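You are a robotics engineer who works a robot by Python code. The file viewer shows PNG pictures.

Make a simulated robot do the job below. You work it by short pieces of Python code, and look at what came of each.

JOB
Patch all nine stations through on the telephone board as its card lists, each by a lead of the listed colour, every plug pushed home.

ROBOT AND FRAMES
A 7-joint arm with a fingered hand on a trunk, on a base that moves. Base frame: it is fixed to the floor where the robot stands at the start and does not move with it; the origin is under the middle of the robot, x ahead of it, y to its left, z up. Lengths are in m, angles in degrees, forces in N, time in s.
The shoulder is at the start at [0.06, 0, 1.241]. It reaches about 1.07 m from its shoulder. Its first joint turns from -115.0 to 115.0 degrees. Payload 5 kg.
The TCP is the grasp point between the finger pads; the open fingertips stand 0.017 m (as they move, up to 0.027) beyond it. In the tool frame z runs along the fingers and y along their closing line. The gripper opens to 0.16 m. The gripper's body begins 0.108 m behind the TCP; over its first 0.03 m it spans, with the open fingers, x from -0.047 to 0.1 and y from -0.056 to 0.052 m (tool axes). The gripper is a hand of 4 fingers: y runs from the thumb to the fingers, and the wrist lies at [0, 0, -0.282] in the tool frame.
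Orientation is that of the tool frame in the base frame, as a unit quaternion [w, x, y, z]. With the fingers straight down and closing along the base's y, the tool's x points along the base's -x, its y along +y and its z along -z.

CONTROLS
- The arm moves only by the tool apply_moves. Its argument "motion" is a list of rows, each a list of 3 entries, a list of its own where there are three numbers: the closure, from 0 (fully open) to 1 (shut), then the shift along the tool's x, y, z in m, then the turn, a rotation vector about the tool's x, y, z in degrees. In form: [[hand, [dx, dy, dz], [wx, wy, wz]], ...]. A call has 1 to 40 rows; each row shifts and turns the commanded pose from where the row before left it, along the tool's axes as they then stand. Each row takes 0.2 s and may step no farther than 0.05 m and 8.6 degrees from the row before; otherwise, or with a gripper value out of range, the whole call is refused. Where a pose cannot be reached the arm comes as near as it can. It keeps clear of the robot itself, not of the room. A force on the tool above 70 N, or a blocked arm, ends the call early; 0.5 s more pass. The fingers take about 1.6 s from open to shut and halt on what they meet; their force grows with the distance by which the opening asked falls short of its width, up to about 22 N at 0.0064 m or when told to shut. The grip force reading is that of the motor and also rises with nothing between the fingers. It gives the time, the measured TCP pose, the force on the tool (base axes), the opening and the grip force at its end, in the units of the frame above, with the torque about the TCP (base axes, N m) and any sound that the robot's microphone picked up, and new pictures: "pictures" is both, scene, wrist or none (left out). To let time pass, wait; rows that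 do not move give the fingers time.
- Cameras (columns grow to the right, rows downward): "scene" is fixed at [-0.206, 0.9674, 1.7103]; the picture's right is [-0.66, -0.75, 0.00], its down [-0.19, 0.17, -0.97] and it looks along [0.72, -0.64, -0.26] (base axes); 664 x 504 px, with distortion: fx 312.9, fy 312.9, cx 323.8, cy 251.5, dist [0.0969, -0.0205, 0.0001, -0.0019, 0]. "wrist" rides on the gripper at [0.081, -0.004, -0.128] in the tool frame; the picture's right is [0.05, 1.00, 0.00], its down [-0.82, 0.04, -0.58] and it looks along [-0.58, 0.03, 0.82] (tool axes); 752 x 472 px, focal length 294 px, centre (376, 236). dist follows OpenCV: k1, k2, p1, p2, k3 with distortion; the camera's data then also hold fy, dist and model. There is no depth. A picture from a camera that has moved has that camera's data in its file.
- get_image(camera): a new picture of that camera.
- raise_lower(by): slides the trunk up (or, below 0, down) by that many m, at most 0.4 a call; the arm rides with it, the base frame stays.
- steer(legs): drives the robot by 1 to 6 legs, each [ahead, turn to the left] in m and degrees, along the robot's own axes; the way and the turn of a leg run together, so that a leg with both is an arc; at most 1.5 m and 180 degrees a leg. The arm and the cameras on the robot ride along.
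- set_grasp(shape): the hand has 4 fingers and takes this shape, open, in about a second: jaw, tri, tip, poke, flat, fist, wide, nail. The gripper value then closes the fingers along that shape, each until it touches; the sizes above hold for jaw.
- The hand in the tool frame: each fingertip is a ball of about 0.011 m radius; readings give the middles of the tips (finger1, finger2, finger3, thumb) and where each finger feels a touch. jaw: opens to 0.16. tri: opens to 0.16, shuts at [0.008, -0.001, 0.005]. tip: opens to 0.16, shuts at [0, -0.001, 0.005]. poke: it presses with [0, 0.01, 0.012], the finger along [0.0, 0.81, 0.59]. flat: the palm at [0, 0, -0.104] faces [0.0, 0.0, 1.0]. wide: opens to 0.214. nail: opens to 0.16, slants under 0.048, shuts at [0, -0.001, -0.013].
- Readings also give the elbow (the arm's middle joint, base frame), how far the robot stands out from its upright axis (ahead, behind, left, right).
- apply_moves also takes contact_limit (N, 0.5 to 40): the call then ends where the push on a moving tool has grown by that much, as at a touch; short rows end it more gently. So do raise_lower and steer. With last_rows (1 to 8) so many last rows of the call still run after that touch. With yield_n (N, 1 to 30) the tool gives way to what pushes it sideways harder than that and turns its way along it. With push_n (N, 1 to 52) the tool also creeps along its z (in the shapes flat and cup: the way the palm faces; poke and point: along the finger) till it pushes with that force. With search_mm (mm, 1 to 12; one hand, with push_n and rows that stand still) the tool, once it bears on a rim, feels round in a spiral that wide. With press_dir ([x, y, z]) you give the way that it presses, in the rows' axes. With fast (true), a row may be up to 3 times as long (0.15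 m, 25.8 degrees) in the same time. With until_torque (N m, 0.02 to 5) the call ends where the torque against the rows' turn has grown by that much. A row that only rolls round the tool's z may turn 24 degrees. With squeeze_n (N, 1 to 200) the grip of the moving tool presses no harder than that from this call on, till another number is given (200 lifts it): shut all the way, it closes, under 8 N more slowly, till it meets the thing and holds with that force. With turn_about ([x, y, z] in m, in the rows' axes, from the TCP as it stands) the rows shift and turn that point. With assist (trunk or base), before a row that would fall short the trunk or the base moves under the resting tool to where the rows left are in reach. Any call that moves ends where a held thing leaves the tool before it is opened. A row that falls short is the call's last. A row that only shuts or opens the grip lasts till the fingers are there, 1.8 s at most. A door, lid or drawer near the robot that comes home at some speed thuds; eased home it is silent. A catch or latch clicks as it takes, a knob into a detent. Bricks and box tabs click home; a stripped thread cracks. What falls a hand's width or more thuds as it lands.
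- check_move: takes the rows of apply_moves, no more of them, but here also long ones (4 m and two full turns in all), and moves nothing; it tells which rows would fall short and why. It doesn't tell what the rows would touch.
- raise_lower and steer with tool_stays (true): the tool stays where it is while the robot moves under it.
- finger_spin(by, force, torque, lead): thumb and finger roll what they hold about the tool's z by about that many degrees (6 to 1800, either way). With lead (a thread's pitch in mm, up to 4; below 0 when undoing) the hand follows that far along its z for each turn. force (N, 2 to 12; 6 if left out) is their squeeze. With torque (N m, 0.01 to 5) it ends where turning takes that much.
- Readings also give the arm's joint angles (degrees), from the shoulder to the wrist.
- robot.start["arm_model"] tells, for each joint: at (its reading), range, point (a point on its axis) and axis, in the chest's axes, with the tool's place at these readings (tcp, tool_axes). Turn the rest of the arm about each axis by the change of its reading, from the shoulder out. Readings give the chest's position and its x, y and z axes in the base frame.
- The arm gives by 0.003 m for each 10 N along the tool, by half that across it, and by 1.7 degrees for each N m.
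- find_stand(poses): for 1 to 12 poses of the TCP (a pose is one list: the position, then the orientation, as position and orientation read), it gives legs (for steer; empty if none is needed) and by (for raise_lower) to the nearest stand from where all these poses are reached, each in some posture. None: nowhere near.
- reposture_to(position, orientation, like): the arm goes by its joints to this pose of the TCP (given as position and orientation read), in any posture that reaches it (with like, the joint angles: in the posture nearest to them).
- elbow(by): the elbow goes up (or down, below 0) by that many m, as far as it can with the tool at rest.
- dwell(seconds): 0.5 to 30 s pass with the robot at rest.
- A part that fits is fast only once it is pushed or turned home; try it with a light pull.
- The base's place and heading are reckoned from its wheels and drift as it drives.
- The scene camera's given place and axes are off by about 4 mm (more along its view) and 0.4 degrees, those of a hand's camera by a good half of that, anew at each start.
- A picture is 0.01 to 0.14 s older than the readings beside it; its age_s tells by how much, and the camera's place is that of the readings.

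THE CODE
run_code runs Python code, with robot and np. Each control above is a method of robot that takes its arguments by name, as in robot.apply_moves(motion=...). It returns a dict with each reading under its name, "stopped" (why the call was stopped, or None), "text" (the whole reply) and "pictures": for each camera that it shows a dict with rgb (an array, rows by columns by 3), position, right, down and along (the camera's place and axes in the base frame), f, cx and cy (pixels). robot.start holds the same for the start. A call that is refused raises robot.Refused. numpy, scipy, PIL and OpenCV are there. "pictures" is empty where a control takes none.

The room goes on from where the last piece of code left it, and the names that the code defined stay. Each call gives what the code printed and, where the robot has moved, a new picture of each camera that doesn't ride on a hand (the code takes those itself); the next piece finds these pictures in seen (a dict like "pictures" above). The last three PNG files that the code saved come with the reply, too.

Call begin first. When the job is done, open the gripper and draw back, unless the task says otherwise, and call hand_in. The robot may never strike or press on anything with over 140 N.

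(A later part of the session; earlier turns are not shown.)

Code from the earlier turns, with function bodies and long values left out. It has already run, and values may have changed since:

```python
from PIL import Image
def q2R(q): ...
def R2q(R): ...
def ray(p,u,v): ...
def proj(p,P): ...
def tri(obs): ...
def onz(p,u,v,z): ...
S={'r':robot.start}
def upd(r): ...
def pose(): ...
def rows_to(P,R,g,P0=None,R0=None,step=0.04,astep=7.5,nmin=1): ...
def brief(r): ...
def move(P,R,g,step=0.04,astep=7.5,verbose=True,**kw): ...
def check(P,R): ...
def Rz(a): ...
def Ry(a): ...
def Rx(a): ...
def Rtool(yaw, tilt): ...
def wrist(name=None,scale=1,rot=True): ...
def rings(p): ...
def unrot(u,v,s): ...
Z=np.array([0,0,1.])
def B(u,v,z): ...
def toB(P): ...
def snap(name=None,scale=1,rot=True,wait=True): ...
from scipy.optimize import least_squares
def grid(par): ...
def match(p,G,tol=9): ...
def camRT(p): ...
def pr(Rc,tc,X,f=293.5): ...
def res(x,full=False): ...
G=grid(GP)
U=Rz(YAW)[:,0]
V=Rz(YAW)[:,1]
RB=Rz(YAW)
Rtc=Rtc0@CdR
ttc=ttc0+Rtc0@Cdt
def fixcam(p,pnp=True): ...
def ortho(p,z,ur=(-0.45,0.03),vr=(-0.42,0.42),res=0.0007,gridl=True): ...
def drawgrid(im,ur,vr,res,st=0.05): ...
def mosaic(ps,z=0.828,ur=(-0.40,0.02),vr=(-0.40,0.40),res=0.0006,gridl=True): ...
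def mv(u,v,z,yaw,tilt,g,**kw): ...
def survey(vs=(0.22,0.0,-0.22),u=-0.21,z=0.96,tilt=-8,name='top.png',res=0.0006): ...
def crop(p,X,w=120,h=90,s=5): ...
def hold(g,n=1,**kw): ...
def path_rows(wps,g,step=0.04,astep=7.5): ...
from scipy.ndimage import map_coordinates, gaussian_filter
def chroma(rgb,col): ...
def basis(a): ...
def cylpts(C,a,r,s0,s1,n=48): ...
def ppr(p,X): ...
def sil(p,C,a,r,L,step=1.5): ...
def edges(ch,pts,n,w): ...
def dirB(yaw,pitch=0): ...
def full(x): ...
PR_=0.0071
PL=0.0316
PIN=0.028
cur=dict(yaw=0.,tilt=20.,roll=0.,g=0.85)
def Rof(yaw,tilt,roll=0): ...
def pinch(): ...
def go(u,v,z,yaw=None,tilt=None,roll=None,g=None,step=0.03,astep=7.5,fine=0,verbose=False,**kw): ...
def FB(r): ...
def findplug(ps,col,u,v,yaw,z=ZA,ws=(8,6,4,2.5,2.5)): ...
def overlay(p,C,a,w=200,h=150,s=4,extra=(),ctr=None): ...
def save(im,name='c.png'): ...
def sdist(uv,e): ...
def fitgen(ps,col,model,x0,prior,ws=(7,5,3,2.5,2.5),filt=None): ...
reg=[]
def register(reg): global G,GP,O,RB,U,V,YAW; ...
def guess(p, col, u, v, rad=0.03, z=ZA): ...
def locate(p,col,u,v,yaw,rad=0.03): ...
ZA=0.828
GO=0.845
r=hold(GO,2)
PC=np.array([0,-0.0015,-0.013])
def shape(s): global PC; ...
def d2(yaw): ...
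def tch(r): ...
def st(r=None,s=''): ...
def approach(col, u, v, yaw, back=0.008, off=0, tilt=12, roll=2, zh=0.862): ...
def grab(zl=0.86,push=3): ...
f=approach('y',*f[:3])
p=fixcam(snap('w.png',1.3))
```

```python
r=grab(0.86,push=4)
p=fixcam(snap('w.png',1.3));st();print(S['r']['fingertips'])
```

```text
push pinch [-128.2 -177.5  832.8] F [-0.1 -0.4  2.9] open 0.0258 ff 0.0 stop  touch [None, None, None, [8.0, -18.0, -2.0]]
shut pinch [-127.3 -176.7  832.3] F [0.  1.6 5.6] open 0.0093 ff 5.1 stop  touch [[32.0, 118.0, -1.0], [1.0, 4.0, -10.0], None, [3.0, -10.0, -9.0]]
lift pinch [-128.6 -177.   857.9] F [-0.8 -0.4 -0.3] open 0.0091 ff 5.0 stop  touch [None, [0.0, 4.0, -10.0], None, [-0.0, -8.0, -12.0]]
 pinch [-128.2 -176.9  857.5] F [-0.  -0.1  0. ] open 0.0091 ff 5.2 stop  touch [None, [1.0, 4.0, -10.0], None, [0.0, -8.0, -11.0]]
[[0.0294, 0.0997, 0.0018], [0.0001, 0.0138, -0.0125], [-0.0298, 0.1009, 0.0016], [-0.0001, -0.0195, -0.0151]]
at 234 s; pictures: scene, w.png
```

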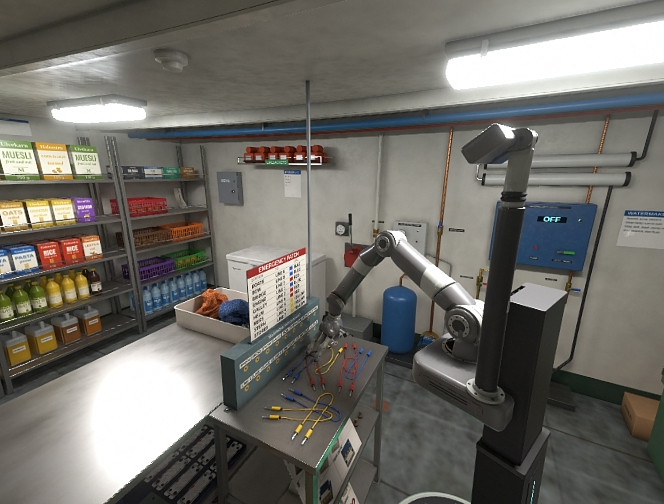

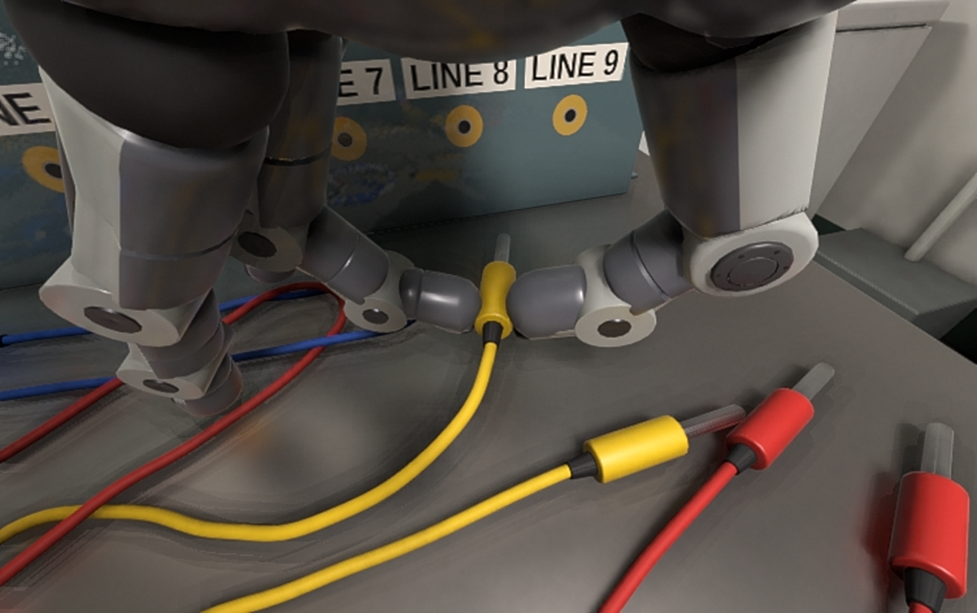

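```python
r=hold(1.0,3,squeeze_n=10);st(r)
def sock(k): return toB(G[k])
s_=sock(('L',7))
go(-0.11,-0.15,0.88,0,12,0)
go(-0.075,s_[1],s_[2]+0.004,fine=2,verbose=True)
def handfit(p,col,x0=None,tiltp=12):
    # plug in the tool frame: s (centre ahead of pinch), y, z of axis at x=0, yaw, pitch(down from -x toward +z)
    Rc,tc=camRT(p);Rt=Rc@Rtc.T;Pt=tc-Rt@ttc
    def loc(x):
        a=np.array([-np.cos(np.radians(x[4]))*np.cos(np.radians(x[3])),np.sin(np.radians(x[3])),np.sin(np.radians(x[4]))*np.cos(np.radians(x[3]))])
        return np.array([0,x[1],x[2]])/1e3+a*x[0]/1e3,a
    def model(x):
        c,a=loc(x);return Pt+Rt@c,Rt@a,PR_,PL
    pri=np.array([8,-2,-8.5,0,tiltp]);sg=np.array([10,2,0.5,8,10])
    tips=p['tips']
    def filt(p,pts,n):
        ok=np.ones(len(pts),bool)
        for t,rr in ((tips[1],0.0125),(tips[3],0.0145)):
            X=Pt+Rt@np.array(t);uv=ppr(p,X)[0];rad=rr*p['f']/((X-tc)@Rc[:,2])
            ok&=np.linalg.norm(pts-uv,axis=1)>rad+1
        return ok
    x,md,n,dat=fitgen([p],col,model,pri if x0 is None else x0,lambda x:(x-pri)/sg*3,ws=(8,6,4,2.5,2.5),filt=filt)
    C,a,_,_=model(x)
    return dict(x=x,md=md,n=n,C=C,a=a,loc=loc(x),tip=C+a*(PL/2+PIN),dat=dat)
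p=fixcam(snap('w.png',1.3));h=handfit(p,'y');print(h['x'],h['md'],h['n'],toB(h['tip']),RB.T@h['a'],p['n'],p['corr'],s_)
save(overlay(p,h['C'],h['a'],100,110,8,extra=[G[('L',7)]],ctr=h['C']+h['a']*0.02))
```

```text
pinch [-128.2 -177.   857.4] F [-0.1  0.2  0. ] open 0.0063 ff 10.2 stop  touch [None, [1.0, 4.0, -10.0], None, [0.0, -8.0, -10.0]]
aerr 0.3 pinch [ -75.6 -131.4  883.8] F [-0.3 -0.6  0.2] open 0.0062 ff 10.2 stop  touch [None, [1.0, 5.0, -10.0], None, [0.0, -8.0, -9.0]]
[ 7.2586 -2.5992 -8.4959 -1.6066 12.3993] 0.09326358625406783 35 [-0.0226 -0.1337  0.8788] [ 0.9995 -0.0301 -0.0052] 0 [0. 0. 0.] [-0.     -0.1318  0.8802]
at 239 s; pictures: scene, w.png, c.png
```

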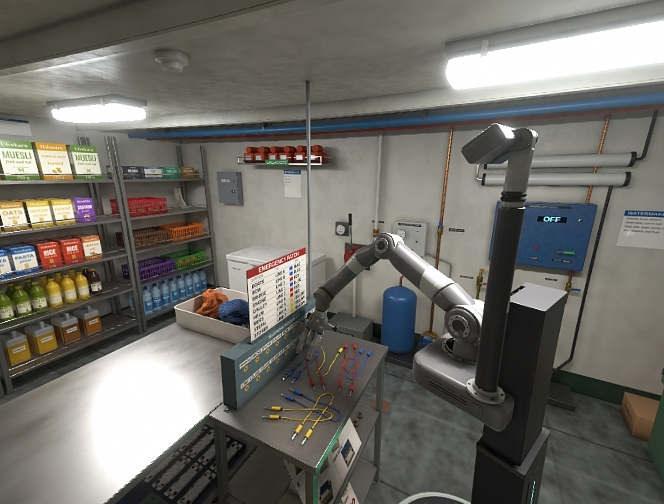

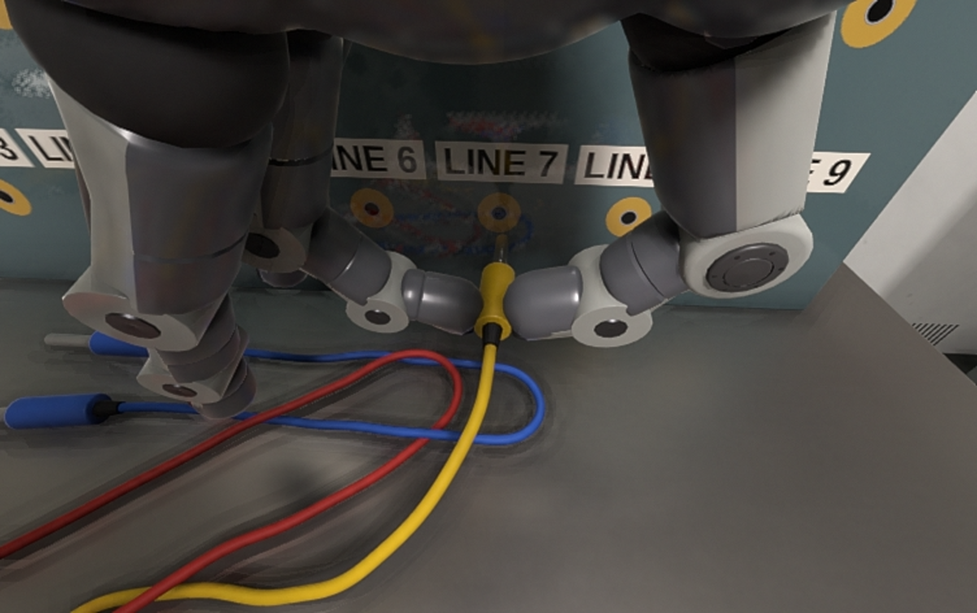

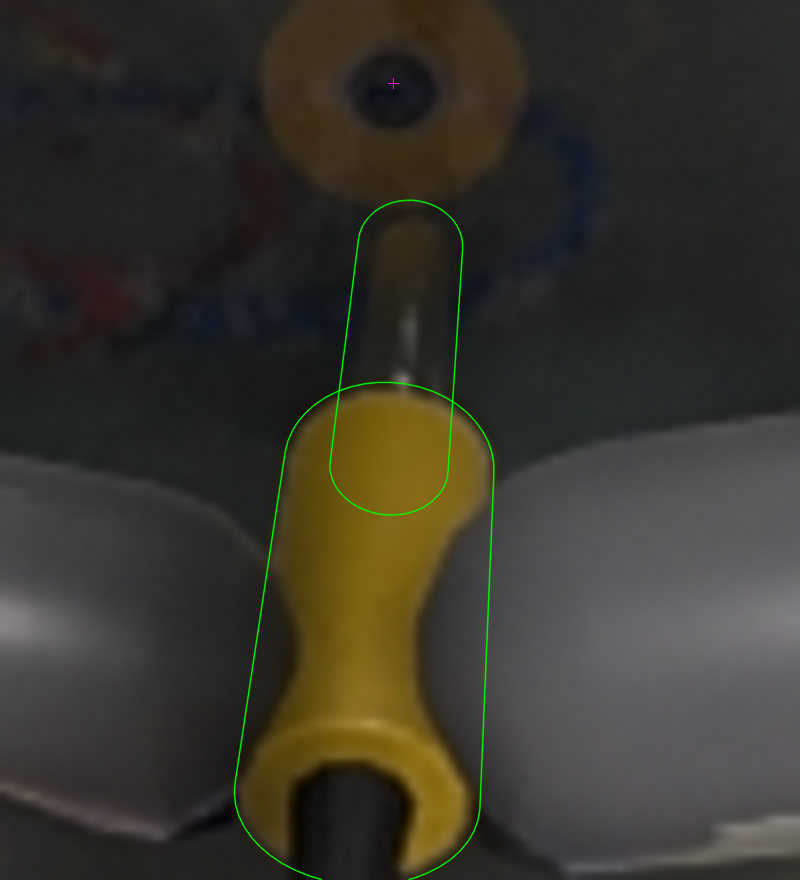

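```python
def ringoff(p,k,RR=0.0108):
    t=np.linspace(0,2*np.pi,60,endpoint=False);X=G[k]+RR*(np.cos(t)[:,None]*V+np.sin(t)[:,None]*Z)
    Rc,tc=camRT(p)
    if (G[k]-tc)@Rc[:,2]<0.04: return None
    uv=ppr(p,X);c=ppr(p,G[k])[0]
    if uv[:,0].min()<6 or uv[:,0].max()>745 or uv[:,1].min()<6 or uv[:,1].max()>465: return None
    tg=np.roll(uv,-1,0)-np.roll(uv,1,0);n=np.c_[tg[:,1],-tg[:,0]];n/=np.linalg.norm(n,axis=1)[:,None];n*=np.sign(((uv-c)*n).sum(1))[:,None]
    if '_rb' not in p:
        a=p['rgb'].astype(np.float32);p['_rb']=gaussian_filter(a[...,0]-a[...,2],0.5)
    ch=p['_rb'];amp=np.percentile(map_coordinates(ch,(c+(uv-c)*0.7).T[::-1],order=1),60)
    if amp<12: return None
    off=np.zeros(3)
    for w in (4.5,2.5):
        e,ok=edges(ch/amp*0.6,uv+off[:2],n,w)
        if ok.sum()<36: return None
        d=((e-uv)*n).sum(1)[ok];A=np.c_[n[ok],np.ones(ok.sum())]
        so=least_squares(lambda x:(A@x-d)/0.25,off,loss='cauchy');off=so.x
    inl=np.abs(so.fun)<1.6
    if inl.sum()<38 or abs(off[2])>1.5: return None
    return c+off[:2],off[2]*np.linalg.norm(G[k]-tc)/p['f'],inl.sum()
def match(p,G_,tol=5):
    out={}
    for k in G_:
        o=ringoff(p,k)
        if o is not None: out[k]=o[0]
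    return out
for k in G:
    o=ringoff(p,k)
    if o: print(k,o[0]-ppr(p,G[k])[0],o[1:])
for k in G:
    o=ringoff(reg[2],k)
    if o: print(k,o[0]-ppr(reg[2],G[k])[0],o[1:])
def nudge(d,dyaw=0,dtilt=0,droll=0,g=None,step=0.02,astep=4,about=None,tail=0,**kw):
    # relative move of the pinch (or of tool point 'about') by d in board axes
    g=cur['g'] if g is None else g;P0,R0=pose();ab=PC if about is None else about
    a=np.array([cur['yaw'],cur['tilt'],cur['roll']]);da=np.array([dyaw,dtilt,droll],float);d=RB@np.array(d,float)
    n=int(max(1,np.ceil(np.linalg.norm(d)/step),np.ceil(np.linalg.norm(da)/astep)));wps=[]
    for i in range(1,n+1):
        R=Rof(*(a+da*i/n))@Rof(*a).T@R0;wps.append((P0+R0@ab+d*i/n-R@ab,R))
    rows=path_rows(wps,g,0.048,8.4)+[[g,[0,0,0],[0,0,0]]]*tail
    r=upd(robot.apply_moves(motion=rows,**kw))
    cur.update(yaw=a[0]+dyaw,tilt=a[1]+dtilt,roll=a[2]+droll,g=g)
    return r
def align(col,k,gap=0.008,n=4,x0=None,dz=0):
    s_=sock(k)
    for i in range(n):
        p=fixcam(snap());h=handfit(p,col,x0,cur['tilt'] if x0 is None else x0[4]);x0=h['x']
        a=RB.T@h['a'];ya=np.degrees(np.arctan2(a[1],a[0]));pi=np.degrees(np.arcsin(a[2]));e=s_+[-gap,0,dz]-toB(h['tip'])
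        print('fit',h['x'].round(1),round(h['md'],2),h['n'],'rings',p['n'],'err mm',(e*1e3).round(1),'yaw,pitch',round(ya,1),round(pi,1))
        if (np.abs(e[1:]).max()<0.0005 and abs(e[0])<0.002 and abs(ya)<1.2 and abs(pi)<1.5) or i==n-1: break
        c,al=h['loc']
        nudge(e,-ya if abs(ya)>0.8 else 0,-pi if abs(pi)>1.2 else 0,about=c+al*(PL/2+PIN))
    return p,h
p,h=align('y',('L',7))
save(overlay(p,h['C'],h['a'],100,110,7,extra=[G[('L',7)]],ctr=h['C']+h['a']*0.02))
```

```text
('L', 6) [-0.2148 -0.7448] (np.float64(0.00027263960588010263), np.int64(59))
('L', 7) [ 0.1105 -0.6381] (np.float64(0.00023361357718154648), np.int64(59))
('L', 8) [ 0.3998 -0.5705] (np.float64(0.00027361509378591925), np.int64(44))
('T', 3) [ 0.4041 -1.2124] (np.float64(0.0003922562117026793), np.int64(60))
('T', 4) [ 0.4039 -1.0652] (np.float64(0.0003493517459704736), np.int64(60))
('T', 5) [ 0.2312 -0.9575] (np.float64(0.00029737918553692086), np.int64(57))
('T', 8) [-0.3401 -0.5676] (np.float64(0.000553058665039069), np.int64(60))
('L', 3) [ 0.0856 -1.0857] (np.float64(0.0002570973991558288), np.int64(60))
('L', 4) [ 0.0911 -0.9854] (np.float64(0.0002611602627706814), np.int64(60))
('L', 5) [-0.0638 -0.8859] (np.float64(0.00021786751019455786), np.int64(60))
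('L', 6) [-0.2366 -0.7895] (np.float64(0.0003309181024413549), np.int64(60))
('L', 8) [-0.4574 -0.6249] (np.float64(0.00042063961192615064), np.int64(60))
fit [ 7.3 -2.6 -8.5 -1.5 12.6] 0.14 35 rings 3 err mm [14.8  2.   0.9] yaw,pitch -1.7 -0.5
fit [ 7.6 -2.7 -8.5 -1.6 13.8] 0.09 34 rings 2 err mm [-1.1  0.6  1.7] yaw,pitch 0.0 -1.4
fit [ 7.6 -2.6 -8.5 -1.5 14.2] 0.11 35 rings 2 err mm [ 0.2 -0.6  0.8] yaw,pitch 0.6 -0.8
fit [ 7.6 -2.6 -8.5 -1.6 14.2] 0.13 35 rings 2 err mm [ 0.2 -0.6  0.8] yaw,pitch 0.6 -0.8
at 242 s; pictures: scene, c.png
```

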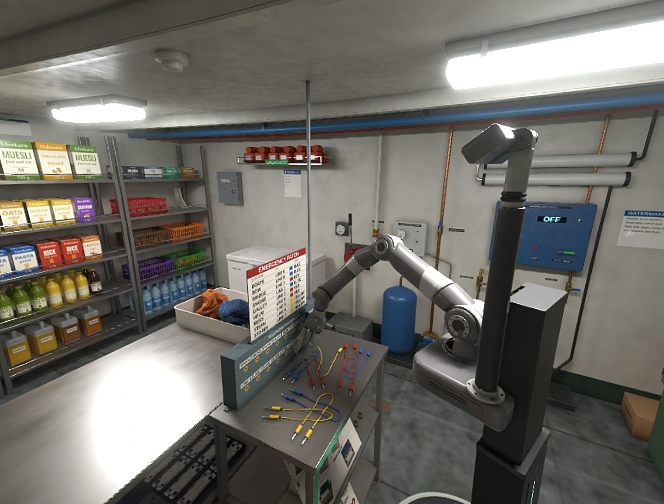

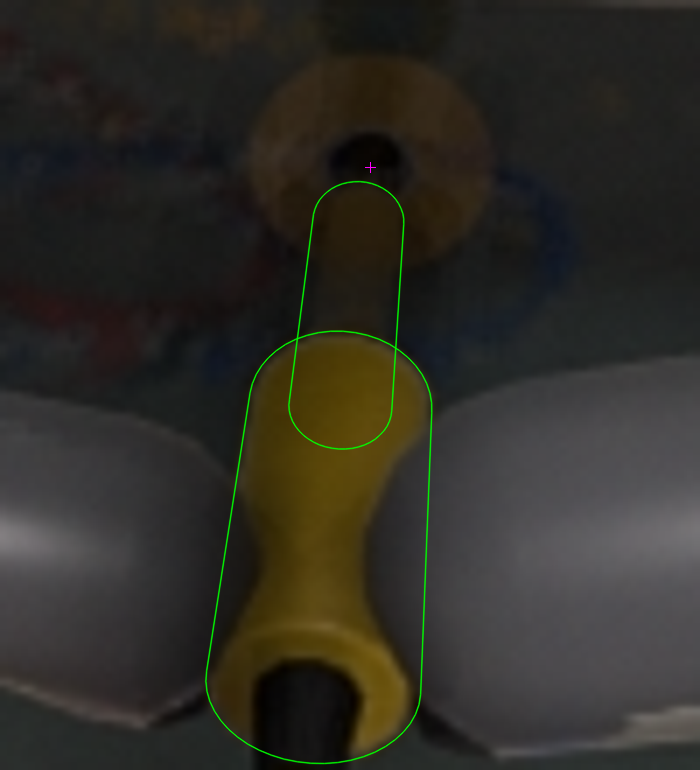

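```python
def fitgen(ps,col,model,x0,prior,ws=(7,5,3,2.5,2.5),filt=None):
    chs=[gaussian_filter(chroma(p['rgb'],col),0.5) for p in ps];x=np.r_[np.array(x0,float),0.3]
    for w in ws:
        C,a,r,L=model(x[:-1]);dat=[]
        for p,ch in zip(ps,chs):
            pts,n=sil(p,C,a,r,L,1.0);e,ok=edges(ch,pts,n,w)
            if filt: ok&=filt(p,pts,n)
            dat.append((p,e[ok],n[ok]))
        def f(x):
            C,a,r,L=model(x[:-1])
            X=cylpts(C,a,r,-L/2,L/2)
            return np.r_[np.concatenate([(sdist(ppr(p,X),e)-x[-1])/0.4 for p,e,n in dat]),prior(x[:-1]),(x[-1]-0.3)/0.3]
        so=least_squares(f,x,loss='cauchy' if w<4 else 'soft_l1',x_scale=1.0);x=so.x
    rs=so.fun[:sum(len(d[1]) for d in dat)]*0.4
    S['dil']=x[-1]
    return x[:-1],float(np.median(np.abs(rs))),len(rs),dat
PR_=0.007
h=handfit(p,'y');print(h['x'],S['dil'],(toB(h['tip'])-sock(('L',7)))*1e3)
def bright(im,k=None):
    a=im.astype(np.float32)/255;return (np.clip(a*1.6,0,1)**0.75*255).astype(np.uint8)
r=nudge([0.017,0,0.0005],step=0.002,contact_limit=3);st(r)
p=fixcam(snap());st();h=handfit(p,'y',h['x']);print(h['x'],S['dil'],(toB(h['tip'])-sock(('L',7)))*1e3)
save(bright(overlay(p,h['C'],h['a'],100,110,7,extra=[G[('L',7)]],ctr=h['C']+h['a']*0.02)))
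```

```text
[ 7.7313 -2.6289 -8.497  -1.6068 14.77  ] 0.354278178576405 [-8.1105  0.5467 -1.2967]
 pinch [ -45.5 -130.8  884.7] F [-1.2 -0.3 -0.4] open 0.0062 ff 9.3 stop stopped in row 9: the force on the tool changed by as much a touch [None, [1.0, 4.0, -10.0], None, [-0.0, -8.0, -10.0]]
 pinch [ -44.7 -128.8  884.8] F [-0.1 -0.8 -0.2] open 0.0064 ff 4.6 stop  touch [None, [2.0, 5.0, -9.0], None, [0.0, -8.0, -9.0]]
[ 7.2577 -3.116  -8.4914 -2.1972 16.5572] 0.1619323113848068 [ 7.0407  0.378  -2.3159]
at 245 s; pictures: scene, c.png
```

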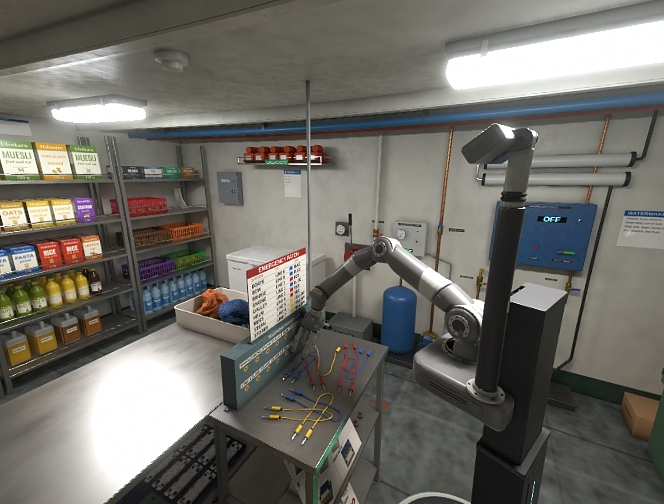

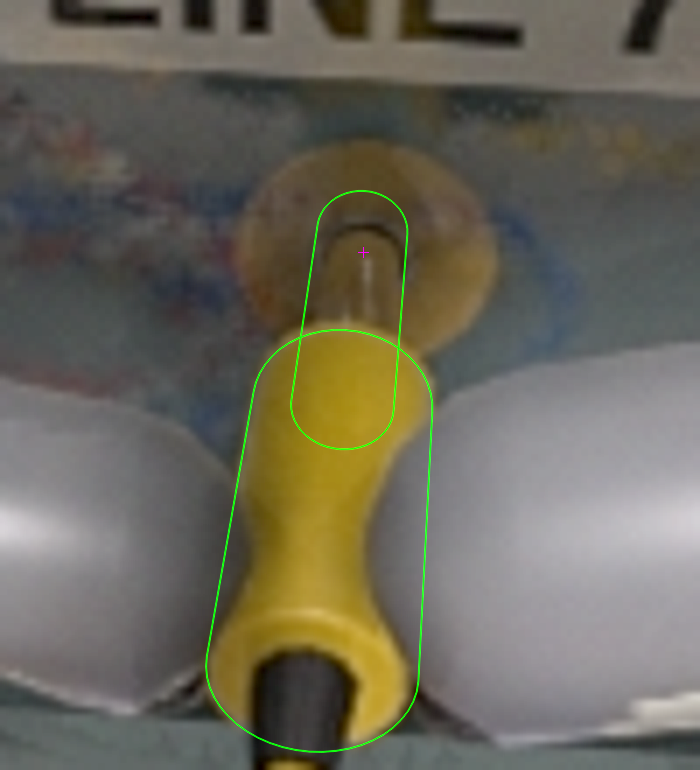

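```python
def tipsB():
    P,R=pose();return np.array([toB(P+R@np.array(t)) for t in S['r']['fingertips']])*1000
print(tipsB().round(1),cur)
for i in range(3):
    r=nudge([0.002,0,0],tail=3,contact_limit=8);st(r);print(tipsB()[2].round(1),r['moment'])
    if r['stopped'] or FB(r)[0]<-4: break
```

```text
[[ -74.3  -31.2  861.9]
 [ -45.1 -115.7  884.5]
 [ -15.1  -28.5  876.2]
 [ -43.9 -144.8  886.3]] {'yaw': np.float64(1.6660545315364197), 'tilt': np.float64(13.434348447565428), 'roll': np.float64(0.0), 'g': 1.0}
 pinch [ -44.6 -131.3  884. ] F [-3.5  0.2  0.1] open 0.0063 ff 10.2 stop  touch [None, [2.0, 4.0, -11.0], None, [-1.0, -8.0, -10.0]]
[-15.  -32.5 874.2] [-0.01, -0.03, -0.03]
 pinch [ -41.7 -130.7  883.2] F [-3.7 -0.1  0.2] open 0.0063 ff 10.1 stop  touch [None, [1.0, 4.0, -10.0], None, [0.0, -8.0, -11.0]]
[-12.3 -33.6 872.6] [0.01, -0.02, -0.04]
 pinch [ -40.1 -131.2  885.6] F [-3.4  0.3  0.4] open 0.0063 ff 10.0 stop  touch [None, [1.0, 4.0, -10.0], [-40.0, 95.0, 7.0], [0.0, -8.0, -11.0]]
[-11.1 -34.  875.4] [0.01, -0.03, 0.04]
at 249 s; pictures: scene
```

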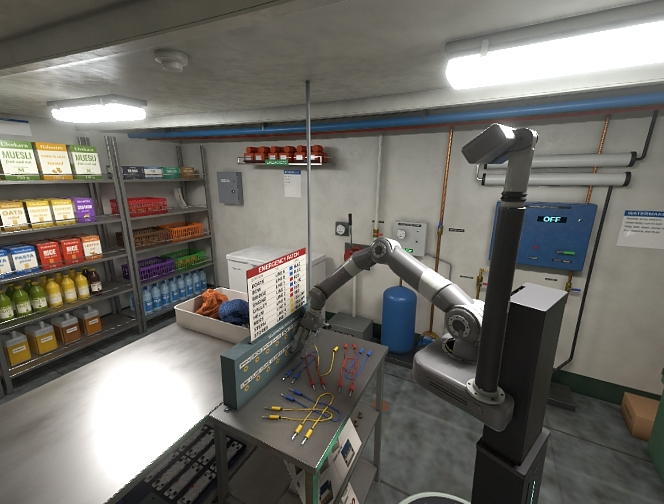

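```python
r=hold(0.87,2);cur['g']=0.87;st(r)
s_=sock(('L',7))
go(-0.058,s_[1],s_[2]+0.0005,6,18,0,step=0.005,astep=2,fine=2,verbose=True)
def sockfit(p,col,k,d0):
    # plug standing in socket k: gap between body and board face, yaw, pitch
    def model(x):
        a=dirB(x[1],x[2]);return G[k]-a*(x[0]/1e3+PL/2),a,PR_,PL
    pri=np.array([d0*1e3,0,0]);Rc,tc=camRT(p);Rt=Rc@Rtc.T;Pt=tc-Rt@ttc
    def filt(p,pts,n):
        ok=np.ones(len(pts),bool)
        for t,rr in ((p['tips'][1],0.0125),(p['tips'][3],0.0145)):
            X=Pt+Rt@np.array(t);uv=ppr(p,X)[0];rad=rr*p['f']/((X-tc)@Rc[:,2])
            ok&=np.linalg.norm(pts-uv,axis=1)>rad+1
        if col=='y':
            uv=ppr(p,G[k])[0];ok&=np.linalg.norm(pts-uv,axis=1)>0.0115*p['f']/((G[k]-tc)@Rc[:,2])+1
        return ok
    x,md,n,dat=fitgen([p],col,model,pri,lambda x:(x-pri)/np.array([10,2,0.7]),ws=(8,6,4,2.5,2.5),filt=filt)
    C,a,_,_=model(x);return dict(x=x,md=md,n=n,C=C,a=a)
p=fixcam(snap());h=sockfit(p,'y',('L',7),0.017);print(h['x'],h['md'],h['n'],p['n'])
save(bright(overlay(p,h['C'],h['a'],140,120,6,extra=[G[('L',7)]])))
```

```text
pinch [ -39.4 -131.5  885.8] F [-1.2  0.3  0.2] open 0.021 ff 0.1 stop  touch []
aerr 0.4 pinch [ -56.9 -131.   879.9] F [-0.3  0.3  0.1] open 0.021 ff 0.0 stop  touch []
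[15.3287  0.3735  0.0633] 0.16679088272255793 67 2
at 253 s; pictures: scene, c.png
```

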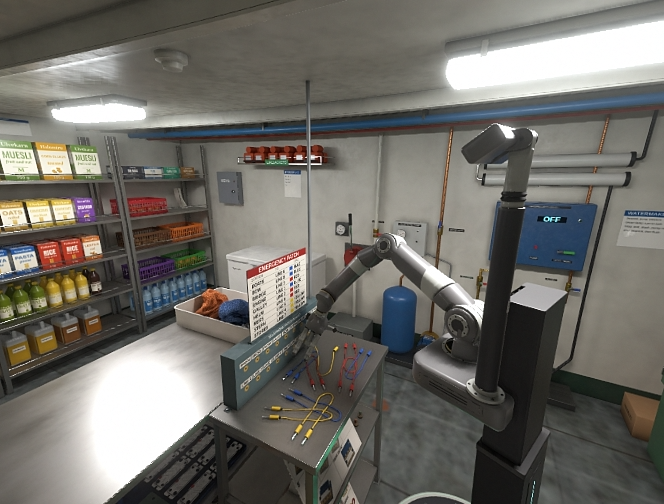

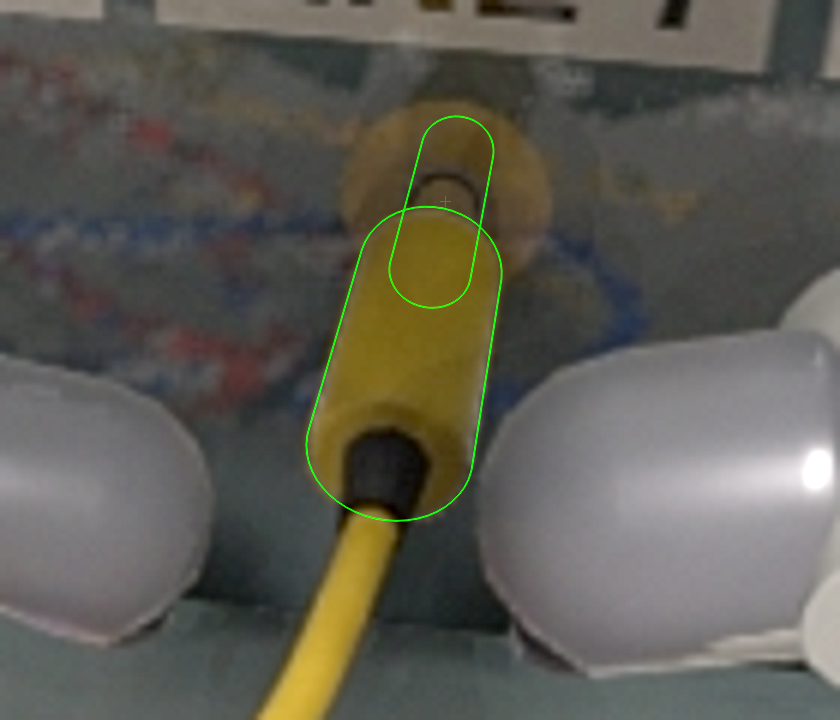

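```python
nudge([0.001,-0.001,0])
r=hold(1.0,2,squeeze_n=10);cur['g']=1.0;st(r)
for i in range(12):
    r=nudge([0.002,0,0],tail=2,contact_limit=15);st(r)
    ex=[l for l in r['text'].split('\n') if any(w in l for w in ('sound','click','hear','thud'))]
    if ex: print(ex)
    if r['stopped'] or FB(r)[0]<-14: break
print(r['text']);print(tipsB().round(1))
p=fixcam(snap());h=sockfit(p,'y',('L',7),0.002);print(h['x'],h['md'],h['n'],p['n'])
save(bright(overlay(p,h['C'],h['a'],140,120,6,extra=[G[('L',7)]])))
```

```text
pinch [ -56.2 -132.6  881.2] F [-0.5  0.  -0. ] open 0.0009 ff 4.9 stop  touch [None, [-1.0, 0.0, -12.0], None, [-3.0, -6.0, -11.0]]
 pinch [ -57.1 -132.2  880.8] F [-3.1 -0.3 -0.4] open 0.0005 ff 10.0 stop  touch [None, [-0.0, 0.0, -12.0], None, [-3.0, -6.0, -10.0]]
 pinch [ -54.2 -132.7  880.7] F [-4.5 -0.4 -0.1] open 0.0002 ff 9.7 stop  touch [None, [0.0, 3.0, -12.0], None, [-3.0, -5.0, -11.0]]
 pinch [ -53.  -131.8  880. ] F [-8.4 -0.1  0.9] open 0.0003 ff 10.0 stop  touch [None, [-0.0, 2.0, -12.0], None, [-4.0, -6.0, -12.0]]
 pinch [ -52.6 -132.1  879.5] F [-9.9 -0.3  0.8] open 0.0004 ff 10.3 stop  touch [None, [0.0, 2.0, -12.0], None, [-4.0, -6.0, -11.0]]
 pinch [ -51.8 -132.5  880.4] F [-12.3  -0.1   0.6] open 0.0009 ff 10.0 stop  touch [None, [-1.0, 2.0, -12.0], None, [-4.0, -7.0, -12.0]]
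 pinch [ -51.5 -133.7  879.4] F [-16.4   0.7   1.7] open 0.0012 ff 10.3 stop  touch [None, [-0.0, 2.0, -12.0], None, [-5.0, -6.0, -11.0]]
clock: 260.8
position: [0.8854, 0.0973, 0.867]
orientation: [0.153, -0.223, 0.962, 0.033]
force: [-15.7, -4.0, 2.1]
mean force: [-15.62, -5.01, 1.74]
moment: [0.07, -0.17, -0.08]
opening: 0.0012
finger_force: 10.3
shape: nail
fingertips: [[0.0301, 0.0952, 0.0049], [0.001, 0.01, -0.0117], [-0.0292, 0.0968, 0.0049], [0.0003, -0.0139, -0.0137]]
touch: [-, [-0.0003, 0.0018, -0.012], -, [-0.0048, -0.0058, -0.0112]]
joint angles: [8.1, 59.3, 20.5, 83.3, -31.9, 28.2, -101.7]
elbow: [0.5369, -0.0375, 1.4011]
joints allow a turn about the tool's z of: [350.0, -90.0]
trunk travel left (down, up): [-0.845, 0.145]
robot x, y, heading: [0.1242, -0.0004, -0.0]
stands out: [0.798, 0.302, 0.345, 0.345]
chest position: [0.1224, -0.0006, 1.2358]
chest axes: [[1.0, -0.0006, 0.0012], [0.0006, 1.0, 0.0004], [-0.0012, -0.0004, 1.0]]
[[ -84.3  -39.9  852.6]
 [ -53.2 -122.3  877.8]
 [ -28.3  -32.5  870.9]
 [ -50.7 -146.1  880. ]]
[ 3.0181  1.6251 -0.0163] 0.06549978883834284 17 2
at 261 s; pictures: scene, c.png
```

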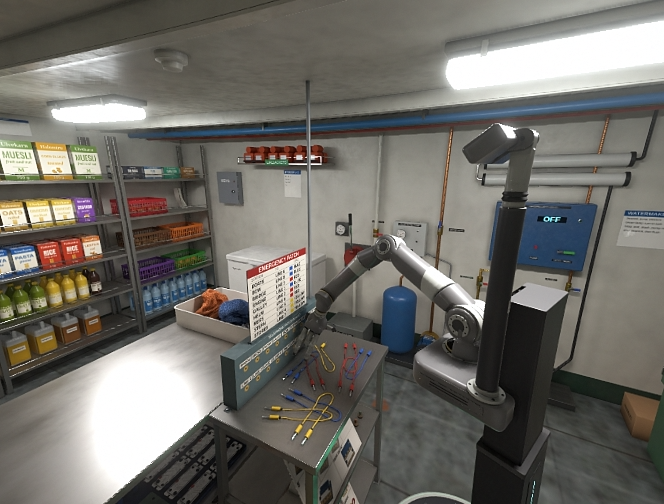

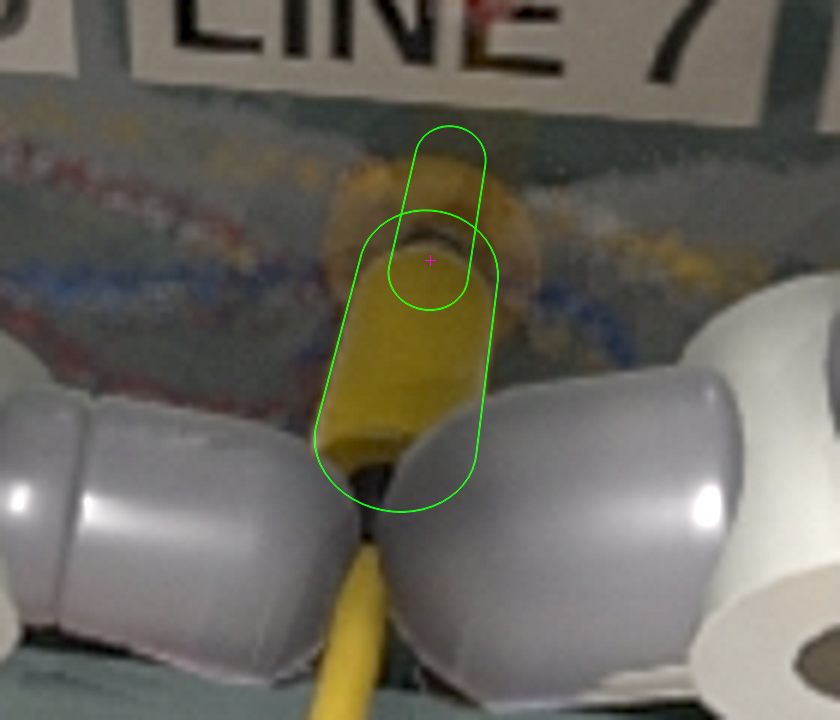

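```python
def extra(r): 
    known=('clock','position','orientation','force','mean force','moment','opening','finger_force','shape','fingertips','touch','joint angles','elbow','joints allow','trunk travel','robot x','stands out','chest ','stopped in row')
    return [l for l in r['text'].split('\n') if l.strip() and not l.startswith(known)]
r=hold(1.0,3,squeeze_n=20);st(r);print(extra(r))
for i in range(10):
    r=nudge([0.002,0,0],tail=2,contact_limit=15);st(r)
    if extra(r): print(extra(r))
    if r['stopped'] or FB(r)[0]<-26: break
print(tipsB().round(1))
p=fixcam(snap());st()
save(bright(overlay(p,G[('L',7)]-U*PL/2,U,140,120,6,extra=[G[('L',7)]])))
```

```text
pinch [ -46.7 -133.5  880.3] F [-13.    0.2   1.2] open 0.0007 ff 19.9 stop  touch [None, [0.0, 2.0, -13.0], None, [-4.0, -5.0, -13.0]]
[]
 pinch [ -45.9 -133.   880.5] F [-9.4 -0.7 -0.1] open 0.0006 ff 20.5 stop  touch [None, [0.0, 2.0, -13.0], None, [-3.0, -4.0, -12.0]]
 pinch [ -43.5 -132.7  880.5] F [-9.6 -0.8  0.4] open 0.0006 ff 20.1 stop  touch [None, [-0.0, 3.0, -13.0], None, [-3.0, -5.0, -12.0]]
 pinch [ -43.1 -132.8  881.6] F [-10.   -0.3   0.4] open 0.0006 ff 19.9 stop  touch [None, [0.0, 2.0, -14.0], None, [-2.0, -5.0, -12.0]] ('heard', 'snap')
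['heard: snap']
 pinch [ -40.5 -132.   879.6] F [-11.9  -0.2   0.9] open 0.0007 ff 20.3 stop  touch [None, [0.0, 2.0, -13.0], None, [-4.0, -5.0, -12.0]]
 pinch [ -40.4 -132.   879.7] F [-14.6  -0.1  -0.1] open 0.0007 ff 20.0 stop  touch [None, [0.0, 2.0, -13.0], None, [-4.0, -6.0, -12.0]]
 pinch [ -40.  -132.1  879.5] F [-19.2  -0.2   1. ] open 0.0008 ff 20.1 stop  touch [None, [-0.0, 2.0, -13.0], None, [-4.0, -6.0, -12.0]]
 pinch [ -40.5 -132.9  880.1] F [-23.8  -0.5   1.2] open 0.0014 ff 19.8 stop  touch [None, [-1.0, 2.0, -13.0], None, [-5.0, -6.0, -13.0]]
 pinch [ -40.3 -132.9  879.9] F [-26.8  -0.9   2. ] open 0.0018 ff 20.3 stop  touch [None, [-2.0, 2.0, -13.0], None, [-6.0, -6.0, -13.0]]
[[ -72.4  -38.8  853.3]
 [ -41.6 -121.4  880.1]
 [ -16.   -33.8  871.9]
 [ -40.6 -144.8  882. ]]
 pinch [ -40.4 -132.8  879.9] F [-27.1  -0.5   2.4] open 0.0018 ff 20.1 stop  touch [None, [-2.0, 2.0, -13.0], None, [-5.0, -6.0, -13.0]]
at 270 s; pictures: scene, c.png
```

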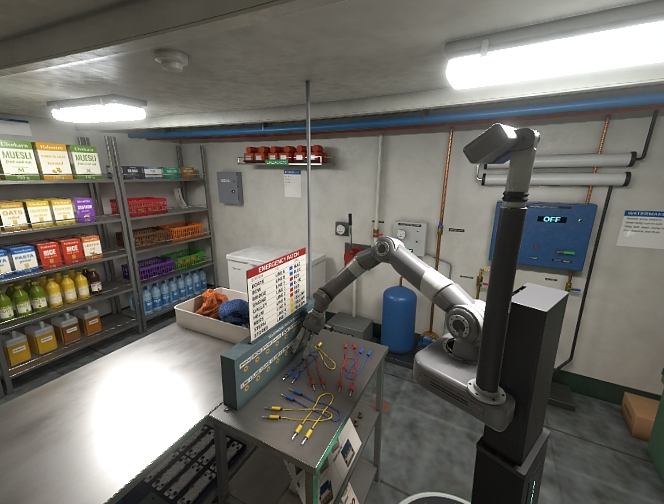

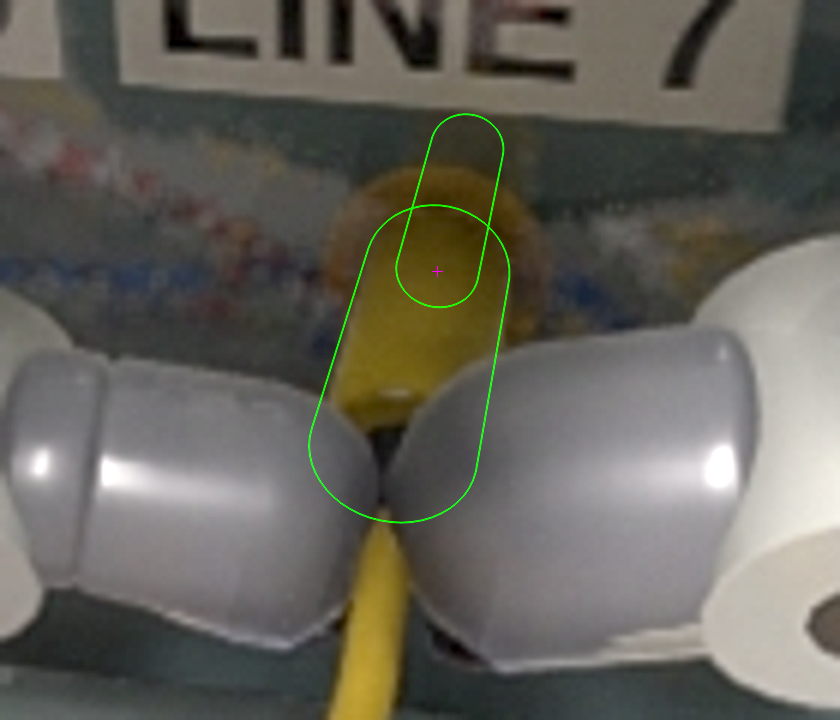

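```python
r=nudge([-0.009,0,0],step=0.003,tail=2);st(r)
r=hold(0.88,2);cur['g']=0.88;st(r)
go(-0.06,s_[1],0.895,step=0.008)
go(-0.09,s_[1]+0.04,0.91,-25,15,verbose=True)
p=fixcam(snap());h=sockfit(p,'y',('L',7),0.001);print(h['x'],h['md'],h['n'],p['n'])
save(bright(overlay(p,h['C'],h['a'],120,90,6,extra=[G[('L',7)]])))
go(-0.2,-0.15,0.95,0,5)
def survey(vs=(0.24,0.08,-0.08,-0.24),u=-0.25,z=0.965,tilt=-10,name='top.png',res=0.0007):
    ps=[]
    for v in vs:
        r=go(u,v,z,0,tilt,0,g=0.,step=0.045)
        if r['stopped']: break
        ps.append(fixcam(snap(wait=False)))
    Image.fromarray(mosaic(ps,z=0.826,res=res)).save(name);return ps
sv=survey(vs=(-0.24,-0.08,0.08,0.24))
```

```text
pinch [ -41.5 -131.5  880.4] F [-11.1  -1.8   0.4] open 0.0008 ff 19.9 stop  touch [None, [0.0, 2.0, -13.0], None, [-4.0, -5.0, -12.0]]
 pinch [ -40.5 -132.3  881. ] F [-0.   0.4  0.2] open 0.0192 ff 0.0 stop  touch []
aerr 0.3 pinch [-90.3 -91.3 910. ] F [0.  0.3 0.8] open 0.0197 ff 0.1 stop  touch [None, None, [-38.0, 136.0, -13.0], None]
[-0.8108  1.0748 -0.0493] 0.10491255557333451 46 6
at 282 s; pictures: scene, c.png, top.png
```

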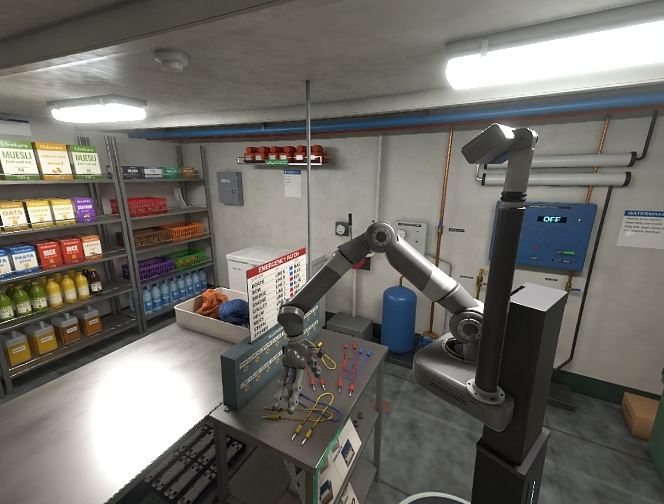

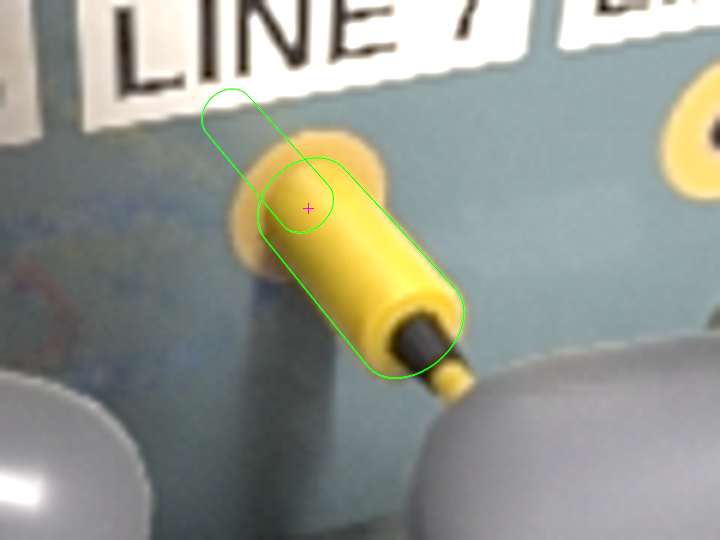

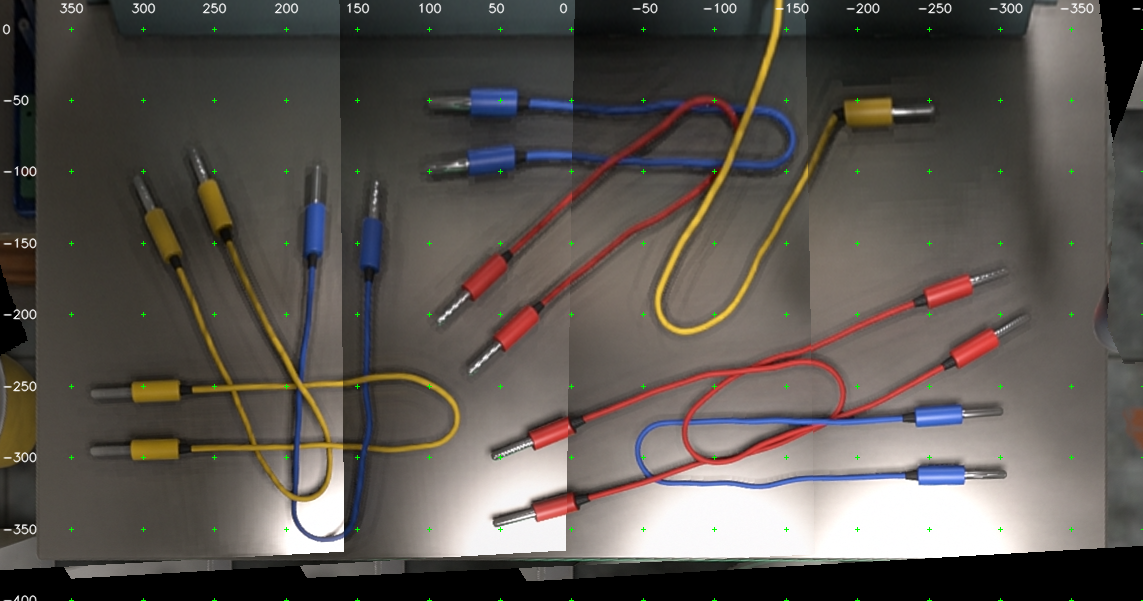

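```python
def handsph(shape_,g,grip=False):
    o=0.08*(1-g);nail=shape_=='nail' and g>0.68;L=[]
    def chain(pts,rs,tag):
        for (a,b,ra,rb) in zip(pts[:-1],pts[1:],rs[:-1],rs[1:]):
            for t in (0,.33,.66): L.append((*(np.array(a)*(1-t)+np.array(b)*t),ra*(1-t)+rb*t,tag))
        L.append((*pts[-1],rs[-1],tag))
    for x_,tag in ((0.03,1),(-0.03,3)):
        chain([(x_,0.045,-0.11),(x_,0.088,-0.06),(x_,0.11,-0.035),(x_,0.124,-0.015)],[0.015,0.014,0.012,0.011],tag)
        if grip: chain([(x_,0.045,-0.11),(x_,0.078,-0.052),(x_,0.09,-0.02),(x_,0.095,0.005)],[0.015,0.014,0.012,0.011],tag)
    if nail:
        chain([(0,0.045,-0.11),(0,0.054+o*.6,-0.052),(0,0.033+o,-0.02),(0,0.011+o,-0.012)],[0.015,0.014,0.012,0.011],2)
        chain([(0,-0.04,-0.11),(0,-0.056-o*.6,-0.054),(0,-0.038-o,-0.02),(0,-0.013-o,-0.014)],[0.018,0.017,0.013,0.013],4)
    else:
        chain([(0,0.045,-0.11),(0,0.045+o*.5,-0.048),(0,0.026+o*.85,-0.014),(0,0.011+o,0.006)],[0.015,0.014,0.012,0.011],2)
        chain([(0,-0.04,-0.11),(0,-0.05-o*.5,-0.051),(0,-0.028-o*.85,-0.0155),(0,-0.013-o,0.004)],[0.018,0.017,0.013,0.013],4)
    for x_ in (-0.04,0,0.04):
        for y_ in (-0.047,0,0.047):
            for z_ in (-0.114,-0.157): L.append((x_,y_,z_,0.01,5))
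    for y_ in (-0.03,0.025):
        for z_ in (-0.118,-0.14): L.append((0.09,y_,z_,0.01,6))
    for z_ in (-0.2,-0.24,-0.282): L.append((0,0,z_,0.05,7))
    return np.array(L)
PLUGGED={('L',7):'y'}
def clear(u,v,z,yaw,tilt,roll,g=None,sh=None,skip=None,grip=None):
    g=cur['g'] if g is None else g;sh=sh or S['r']['shape']
    H=handsph(sh,g,g>0.99 if grip is None else grip);R=Rof(yaw,tilt,roll);pc=np.array([0,-0.0015,-0.013 if sh=='nail' else 0.005])
    X=(H[:,:3]-pc)@(RB.T@R).T+[u,v,z];r=H[:,3]
    db=np.hypot(np.clip(-X[:,0],0,None),np.clip(np.abs(X[:,1])-0.335,0,None))-np.clip(X[:,0],0,None)*(np.abs(X[:,1])<0.335)-r;i=db.argmin()
    dt=X[:,2]-0.820-r;j=dt.argmin();best=(1,None,None)
    for k in PLUGGED:
        if k==skip: continue
        s=sock(k);d=np.sqrt(np.clip(-0.036-X[:,0],0,None)**2+(X[:,1]-s[1])**2+(X[:,2]-s[2])**2)-r-0.007
        if d.min()<best[0]: best=(d.min(),k,H[d.argmin(),4])
    return dict(board=round(db[i],4),bp=int(H[i,4]),table=round(dt[j],4),tp=int(H[j,4]),plug=round(best[0],4),pk=best[1],pp=best[2])
_go=go
def go(u,v,z,yaw=None,tilt=None,roll=None,g=None,lim=0.002,skip=None,**kw):
    a=np.r_[pinch(),cur['yaw'],cur['tilt'],cur['roll']]
    b=np.array([u,v,z,cur['yaw'] if yaw is None else yaw,cur['tilt'] if tilt is None else tilt,cur['roll'] if roll is None else roll],float)
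    n=int(max(2,np.linalg.norm(b[:3]-a[:3])/0.01,np.linalg.norm(b[3:]-a[3:])/5))
    c0=clear(*a,skip=skip)
    for i in range(1,n+1):
        for gg in {cur['g'],cur['g'] if g is None else g}:
            c=clear(*(a+(b-a)*i/n),g=gg,skip=skip)
            if c['board']<min(lim,c0['board']-0.001) or c['plug']<min(lim,c0['plug']-0.001): raise RuntimeError('too close: %s at %s'%(c,(a+(b-a)*i/n).round(3)))
    return _go(u,v,z,yaw,tilt,roll,g,**kw)
print(clear(-0.09,-0.092,0.91,-25,15,0,0.88,'nail'))
for yaw in (15,25,35):
    for tilt in (15,20,25):
        print(yaw,tilt,clear(-0.042,-0.208,0.835,yaw,tilt,0,0.97,'tip'))
print(locate(sv[0],'y',-0.058,-0.207,-90))
```

```text
{'board': np.float64(0.0002), 'bp': 3, 'table': np.float64(0.0732), 'tp': 1, 'plug': np.float64(0.0533), 'pk': ('L', 7), 'pp': np.float64(4.0)}
15 15 {'board': np.float64(0.0127), 'bp': 5, 'table': np.float64(0.003), 'tp': 4, 'plug': np.float64(0.0119), 'pk': ('L', 7), 'pp': np.float64(3.0)}
15 20 {'board': np.float64(0.0232), 'bp': 5, 'table': np.float64(0.0029), 'tp': 4, 'plug': np.float64(0.0147), 'pk': ('L', 7), 'pp': np.float64(3.0)}
15 25 {'board': np.float64(0.0258), 'bp': 4, 'table': np.float64(0.0029), 'tp': 4, 'plug': np.float64(0.018), 'pk': ('L', 7), 'pp': np.float64(3.0)}
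25 15 {'board': np.float64(0.0057), 'bp': 5, 'table': np.float64(0.003), 'tp': 4, 'plug': np.float64(0.0216), 'pk': ('L', 7), 'pp': np.float64(3.0)}
25 20 {'board': np.float64(0.0156), 'bp': 5, 'table': np.float64(0.0029), 'tp': 4, 'plug': np.float64(0.0253), 'pk': ('L', 7), 'pp': np.float64(3.0)}
25 25 {'board': np.float64(0.0235), 'bp': 4, 'table': np.float64(0.0029), 'tp': 4, 'plug': np.float64(0.0293), 'pk': ('L', 7), 'pp': np.float64(3.0)}
35 15 {'board': np.float64(-0.0005), 'bp': 5, 'table': np.float64(0.003), 'tp': 4, 'plug': np.float64(0.0329), 'pk': ('L', 7), 'pp': np.float64(3.0)}
35 20 {'board': np.float64(0.0085), 'bp': 5, 'table': np.float64(0.0029), 'tp': 4, 'plug': np.float64(0.0376), 'pk': ('L', 7), 'pp': np.float64(3.0)}
35 25 {'board': np.float64(0.0159), 'bp': 4, 'table': np.float64(0.0029), 'tp': 4, 'plug': np.float64(0.0417), 'pk': ('L', 7), 'pp': np.float64(3.0)}
(-0.06101030903369021, -0.20755478644338024, -86.55518363572571, 0.11413878833805524, 74.0)
at 282 s; pictures: none, as the robot has not moved
```

```python
shape('tip');r=hold(0.97);cur['g']=0.97
go(-0.14,-0.21,0.93,15,22,2,step=0.045)
go(-0.09,-0.21,0.87)
go(-0.039,-0.208,0.86,fine=1)
p=fixcam(snap());print(locate(p,'y',-0.061,-0.207,-87))
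r=go(-0.039,-0.208,0.836,step=0.004,contact_limit=4);st(r)
r=go(-0.12,-0.215,0.836,35,20,step=0.005,astep=2,contact_limit=5);st(r)
go(-0.11,-0.215,0.88,step=0.015)
go(-0.15,-0.2,0.92,0,5,0)
upd(robot.dwell(seconds=3))
p=fixcam(snap('w.png',1.3))
```

```text
(-0.06070455477333857, -0.2084561695555554, -87.11953166947865, 0.16168138893691975, 180.0)
 pinch [ -37.6 -207.3  835.1] F [ 0.3 -0.4  1.3] open 0.0047 ff 0.0 stop  touch [None, None, None, [8.0, -18.0, 19.0]]
 pinch [-118.8 -216.3  839.3] F [-0.4 -0.7  0.4] open 0.006 ff 0.0 stop  touch [None, None, None, [11.0, -13.0, 7.0]]
at 305 s; pictures: scene, w.png
```

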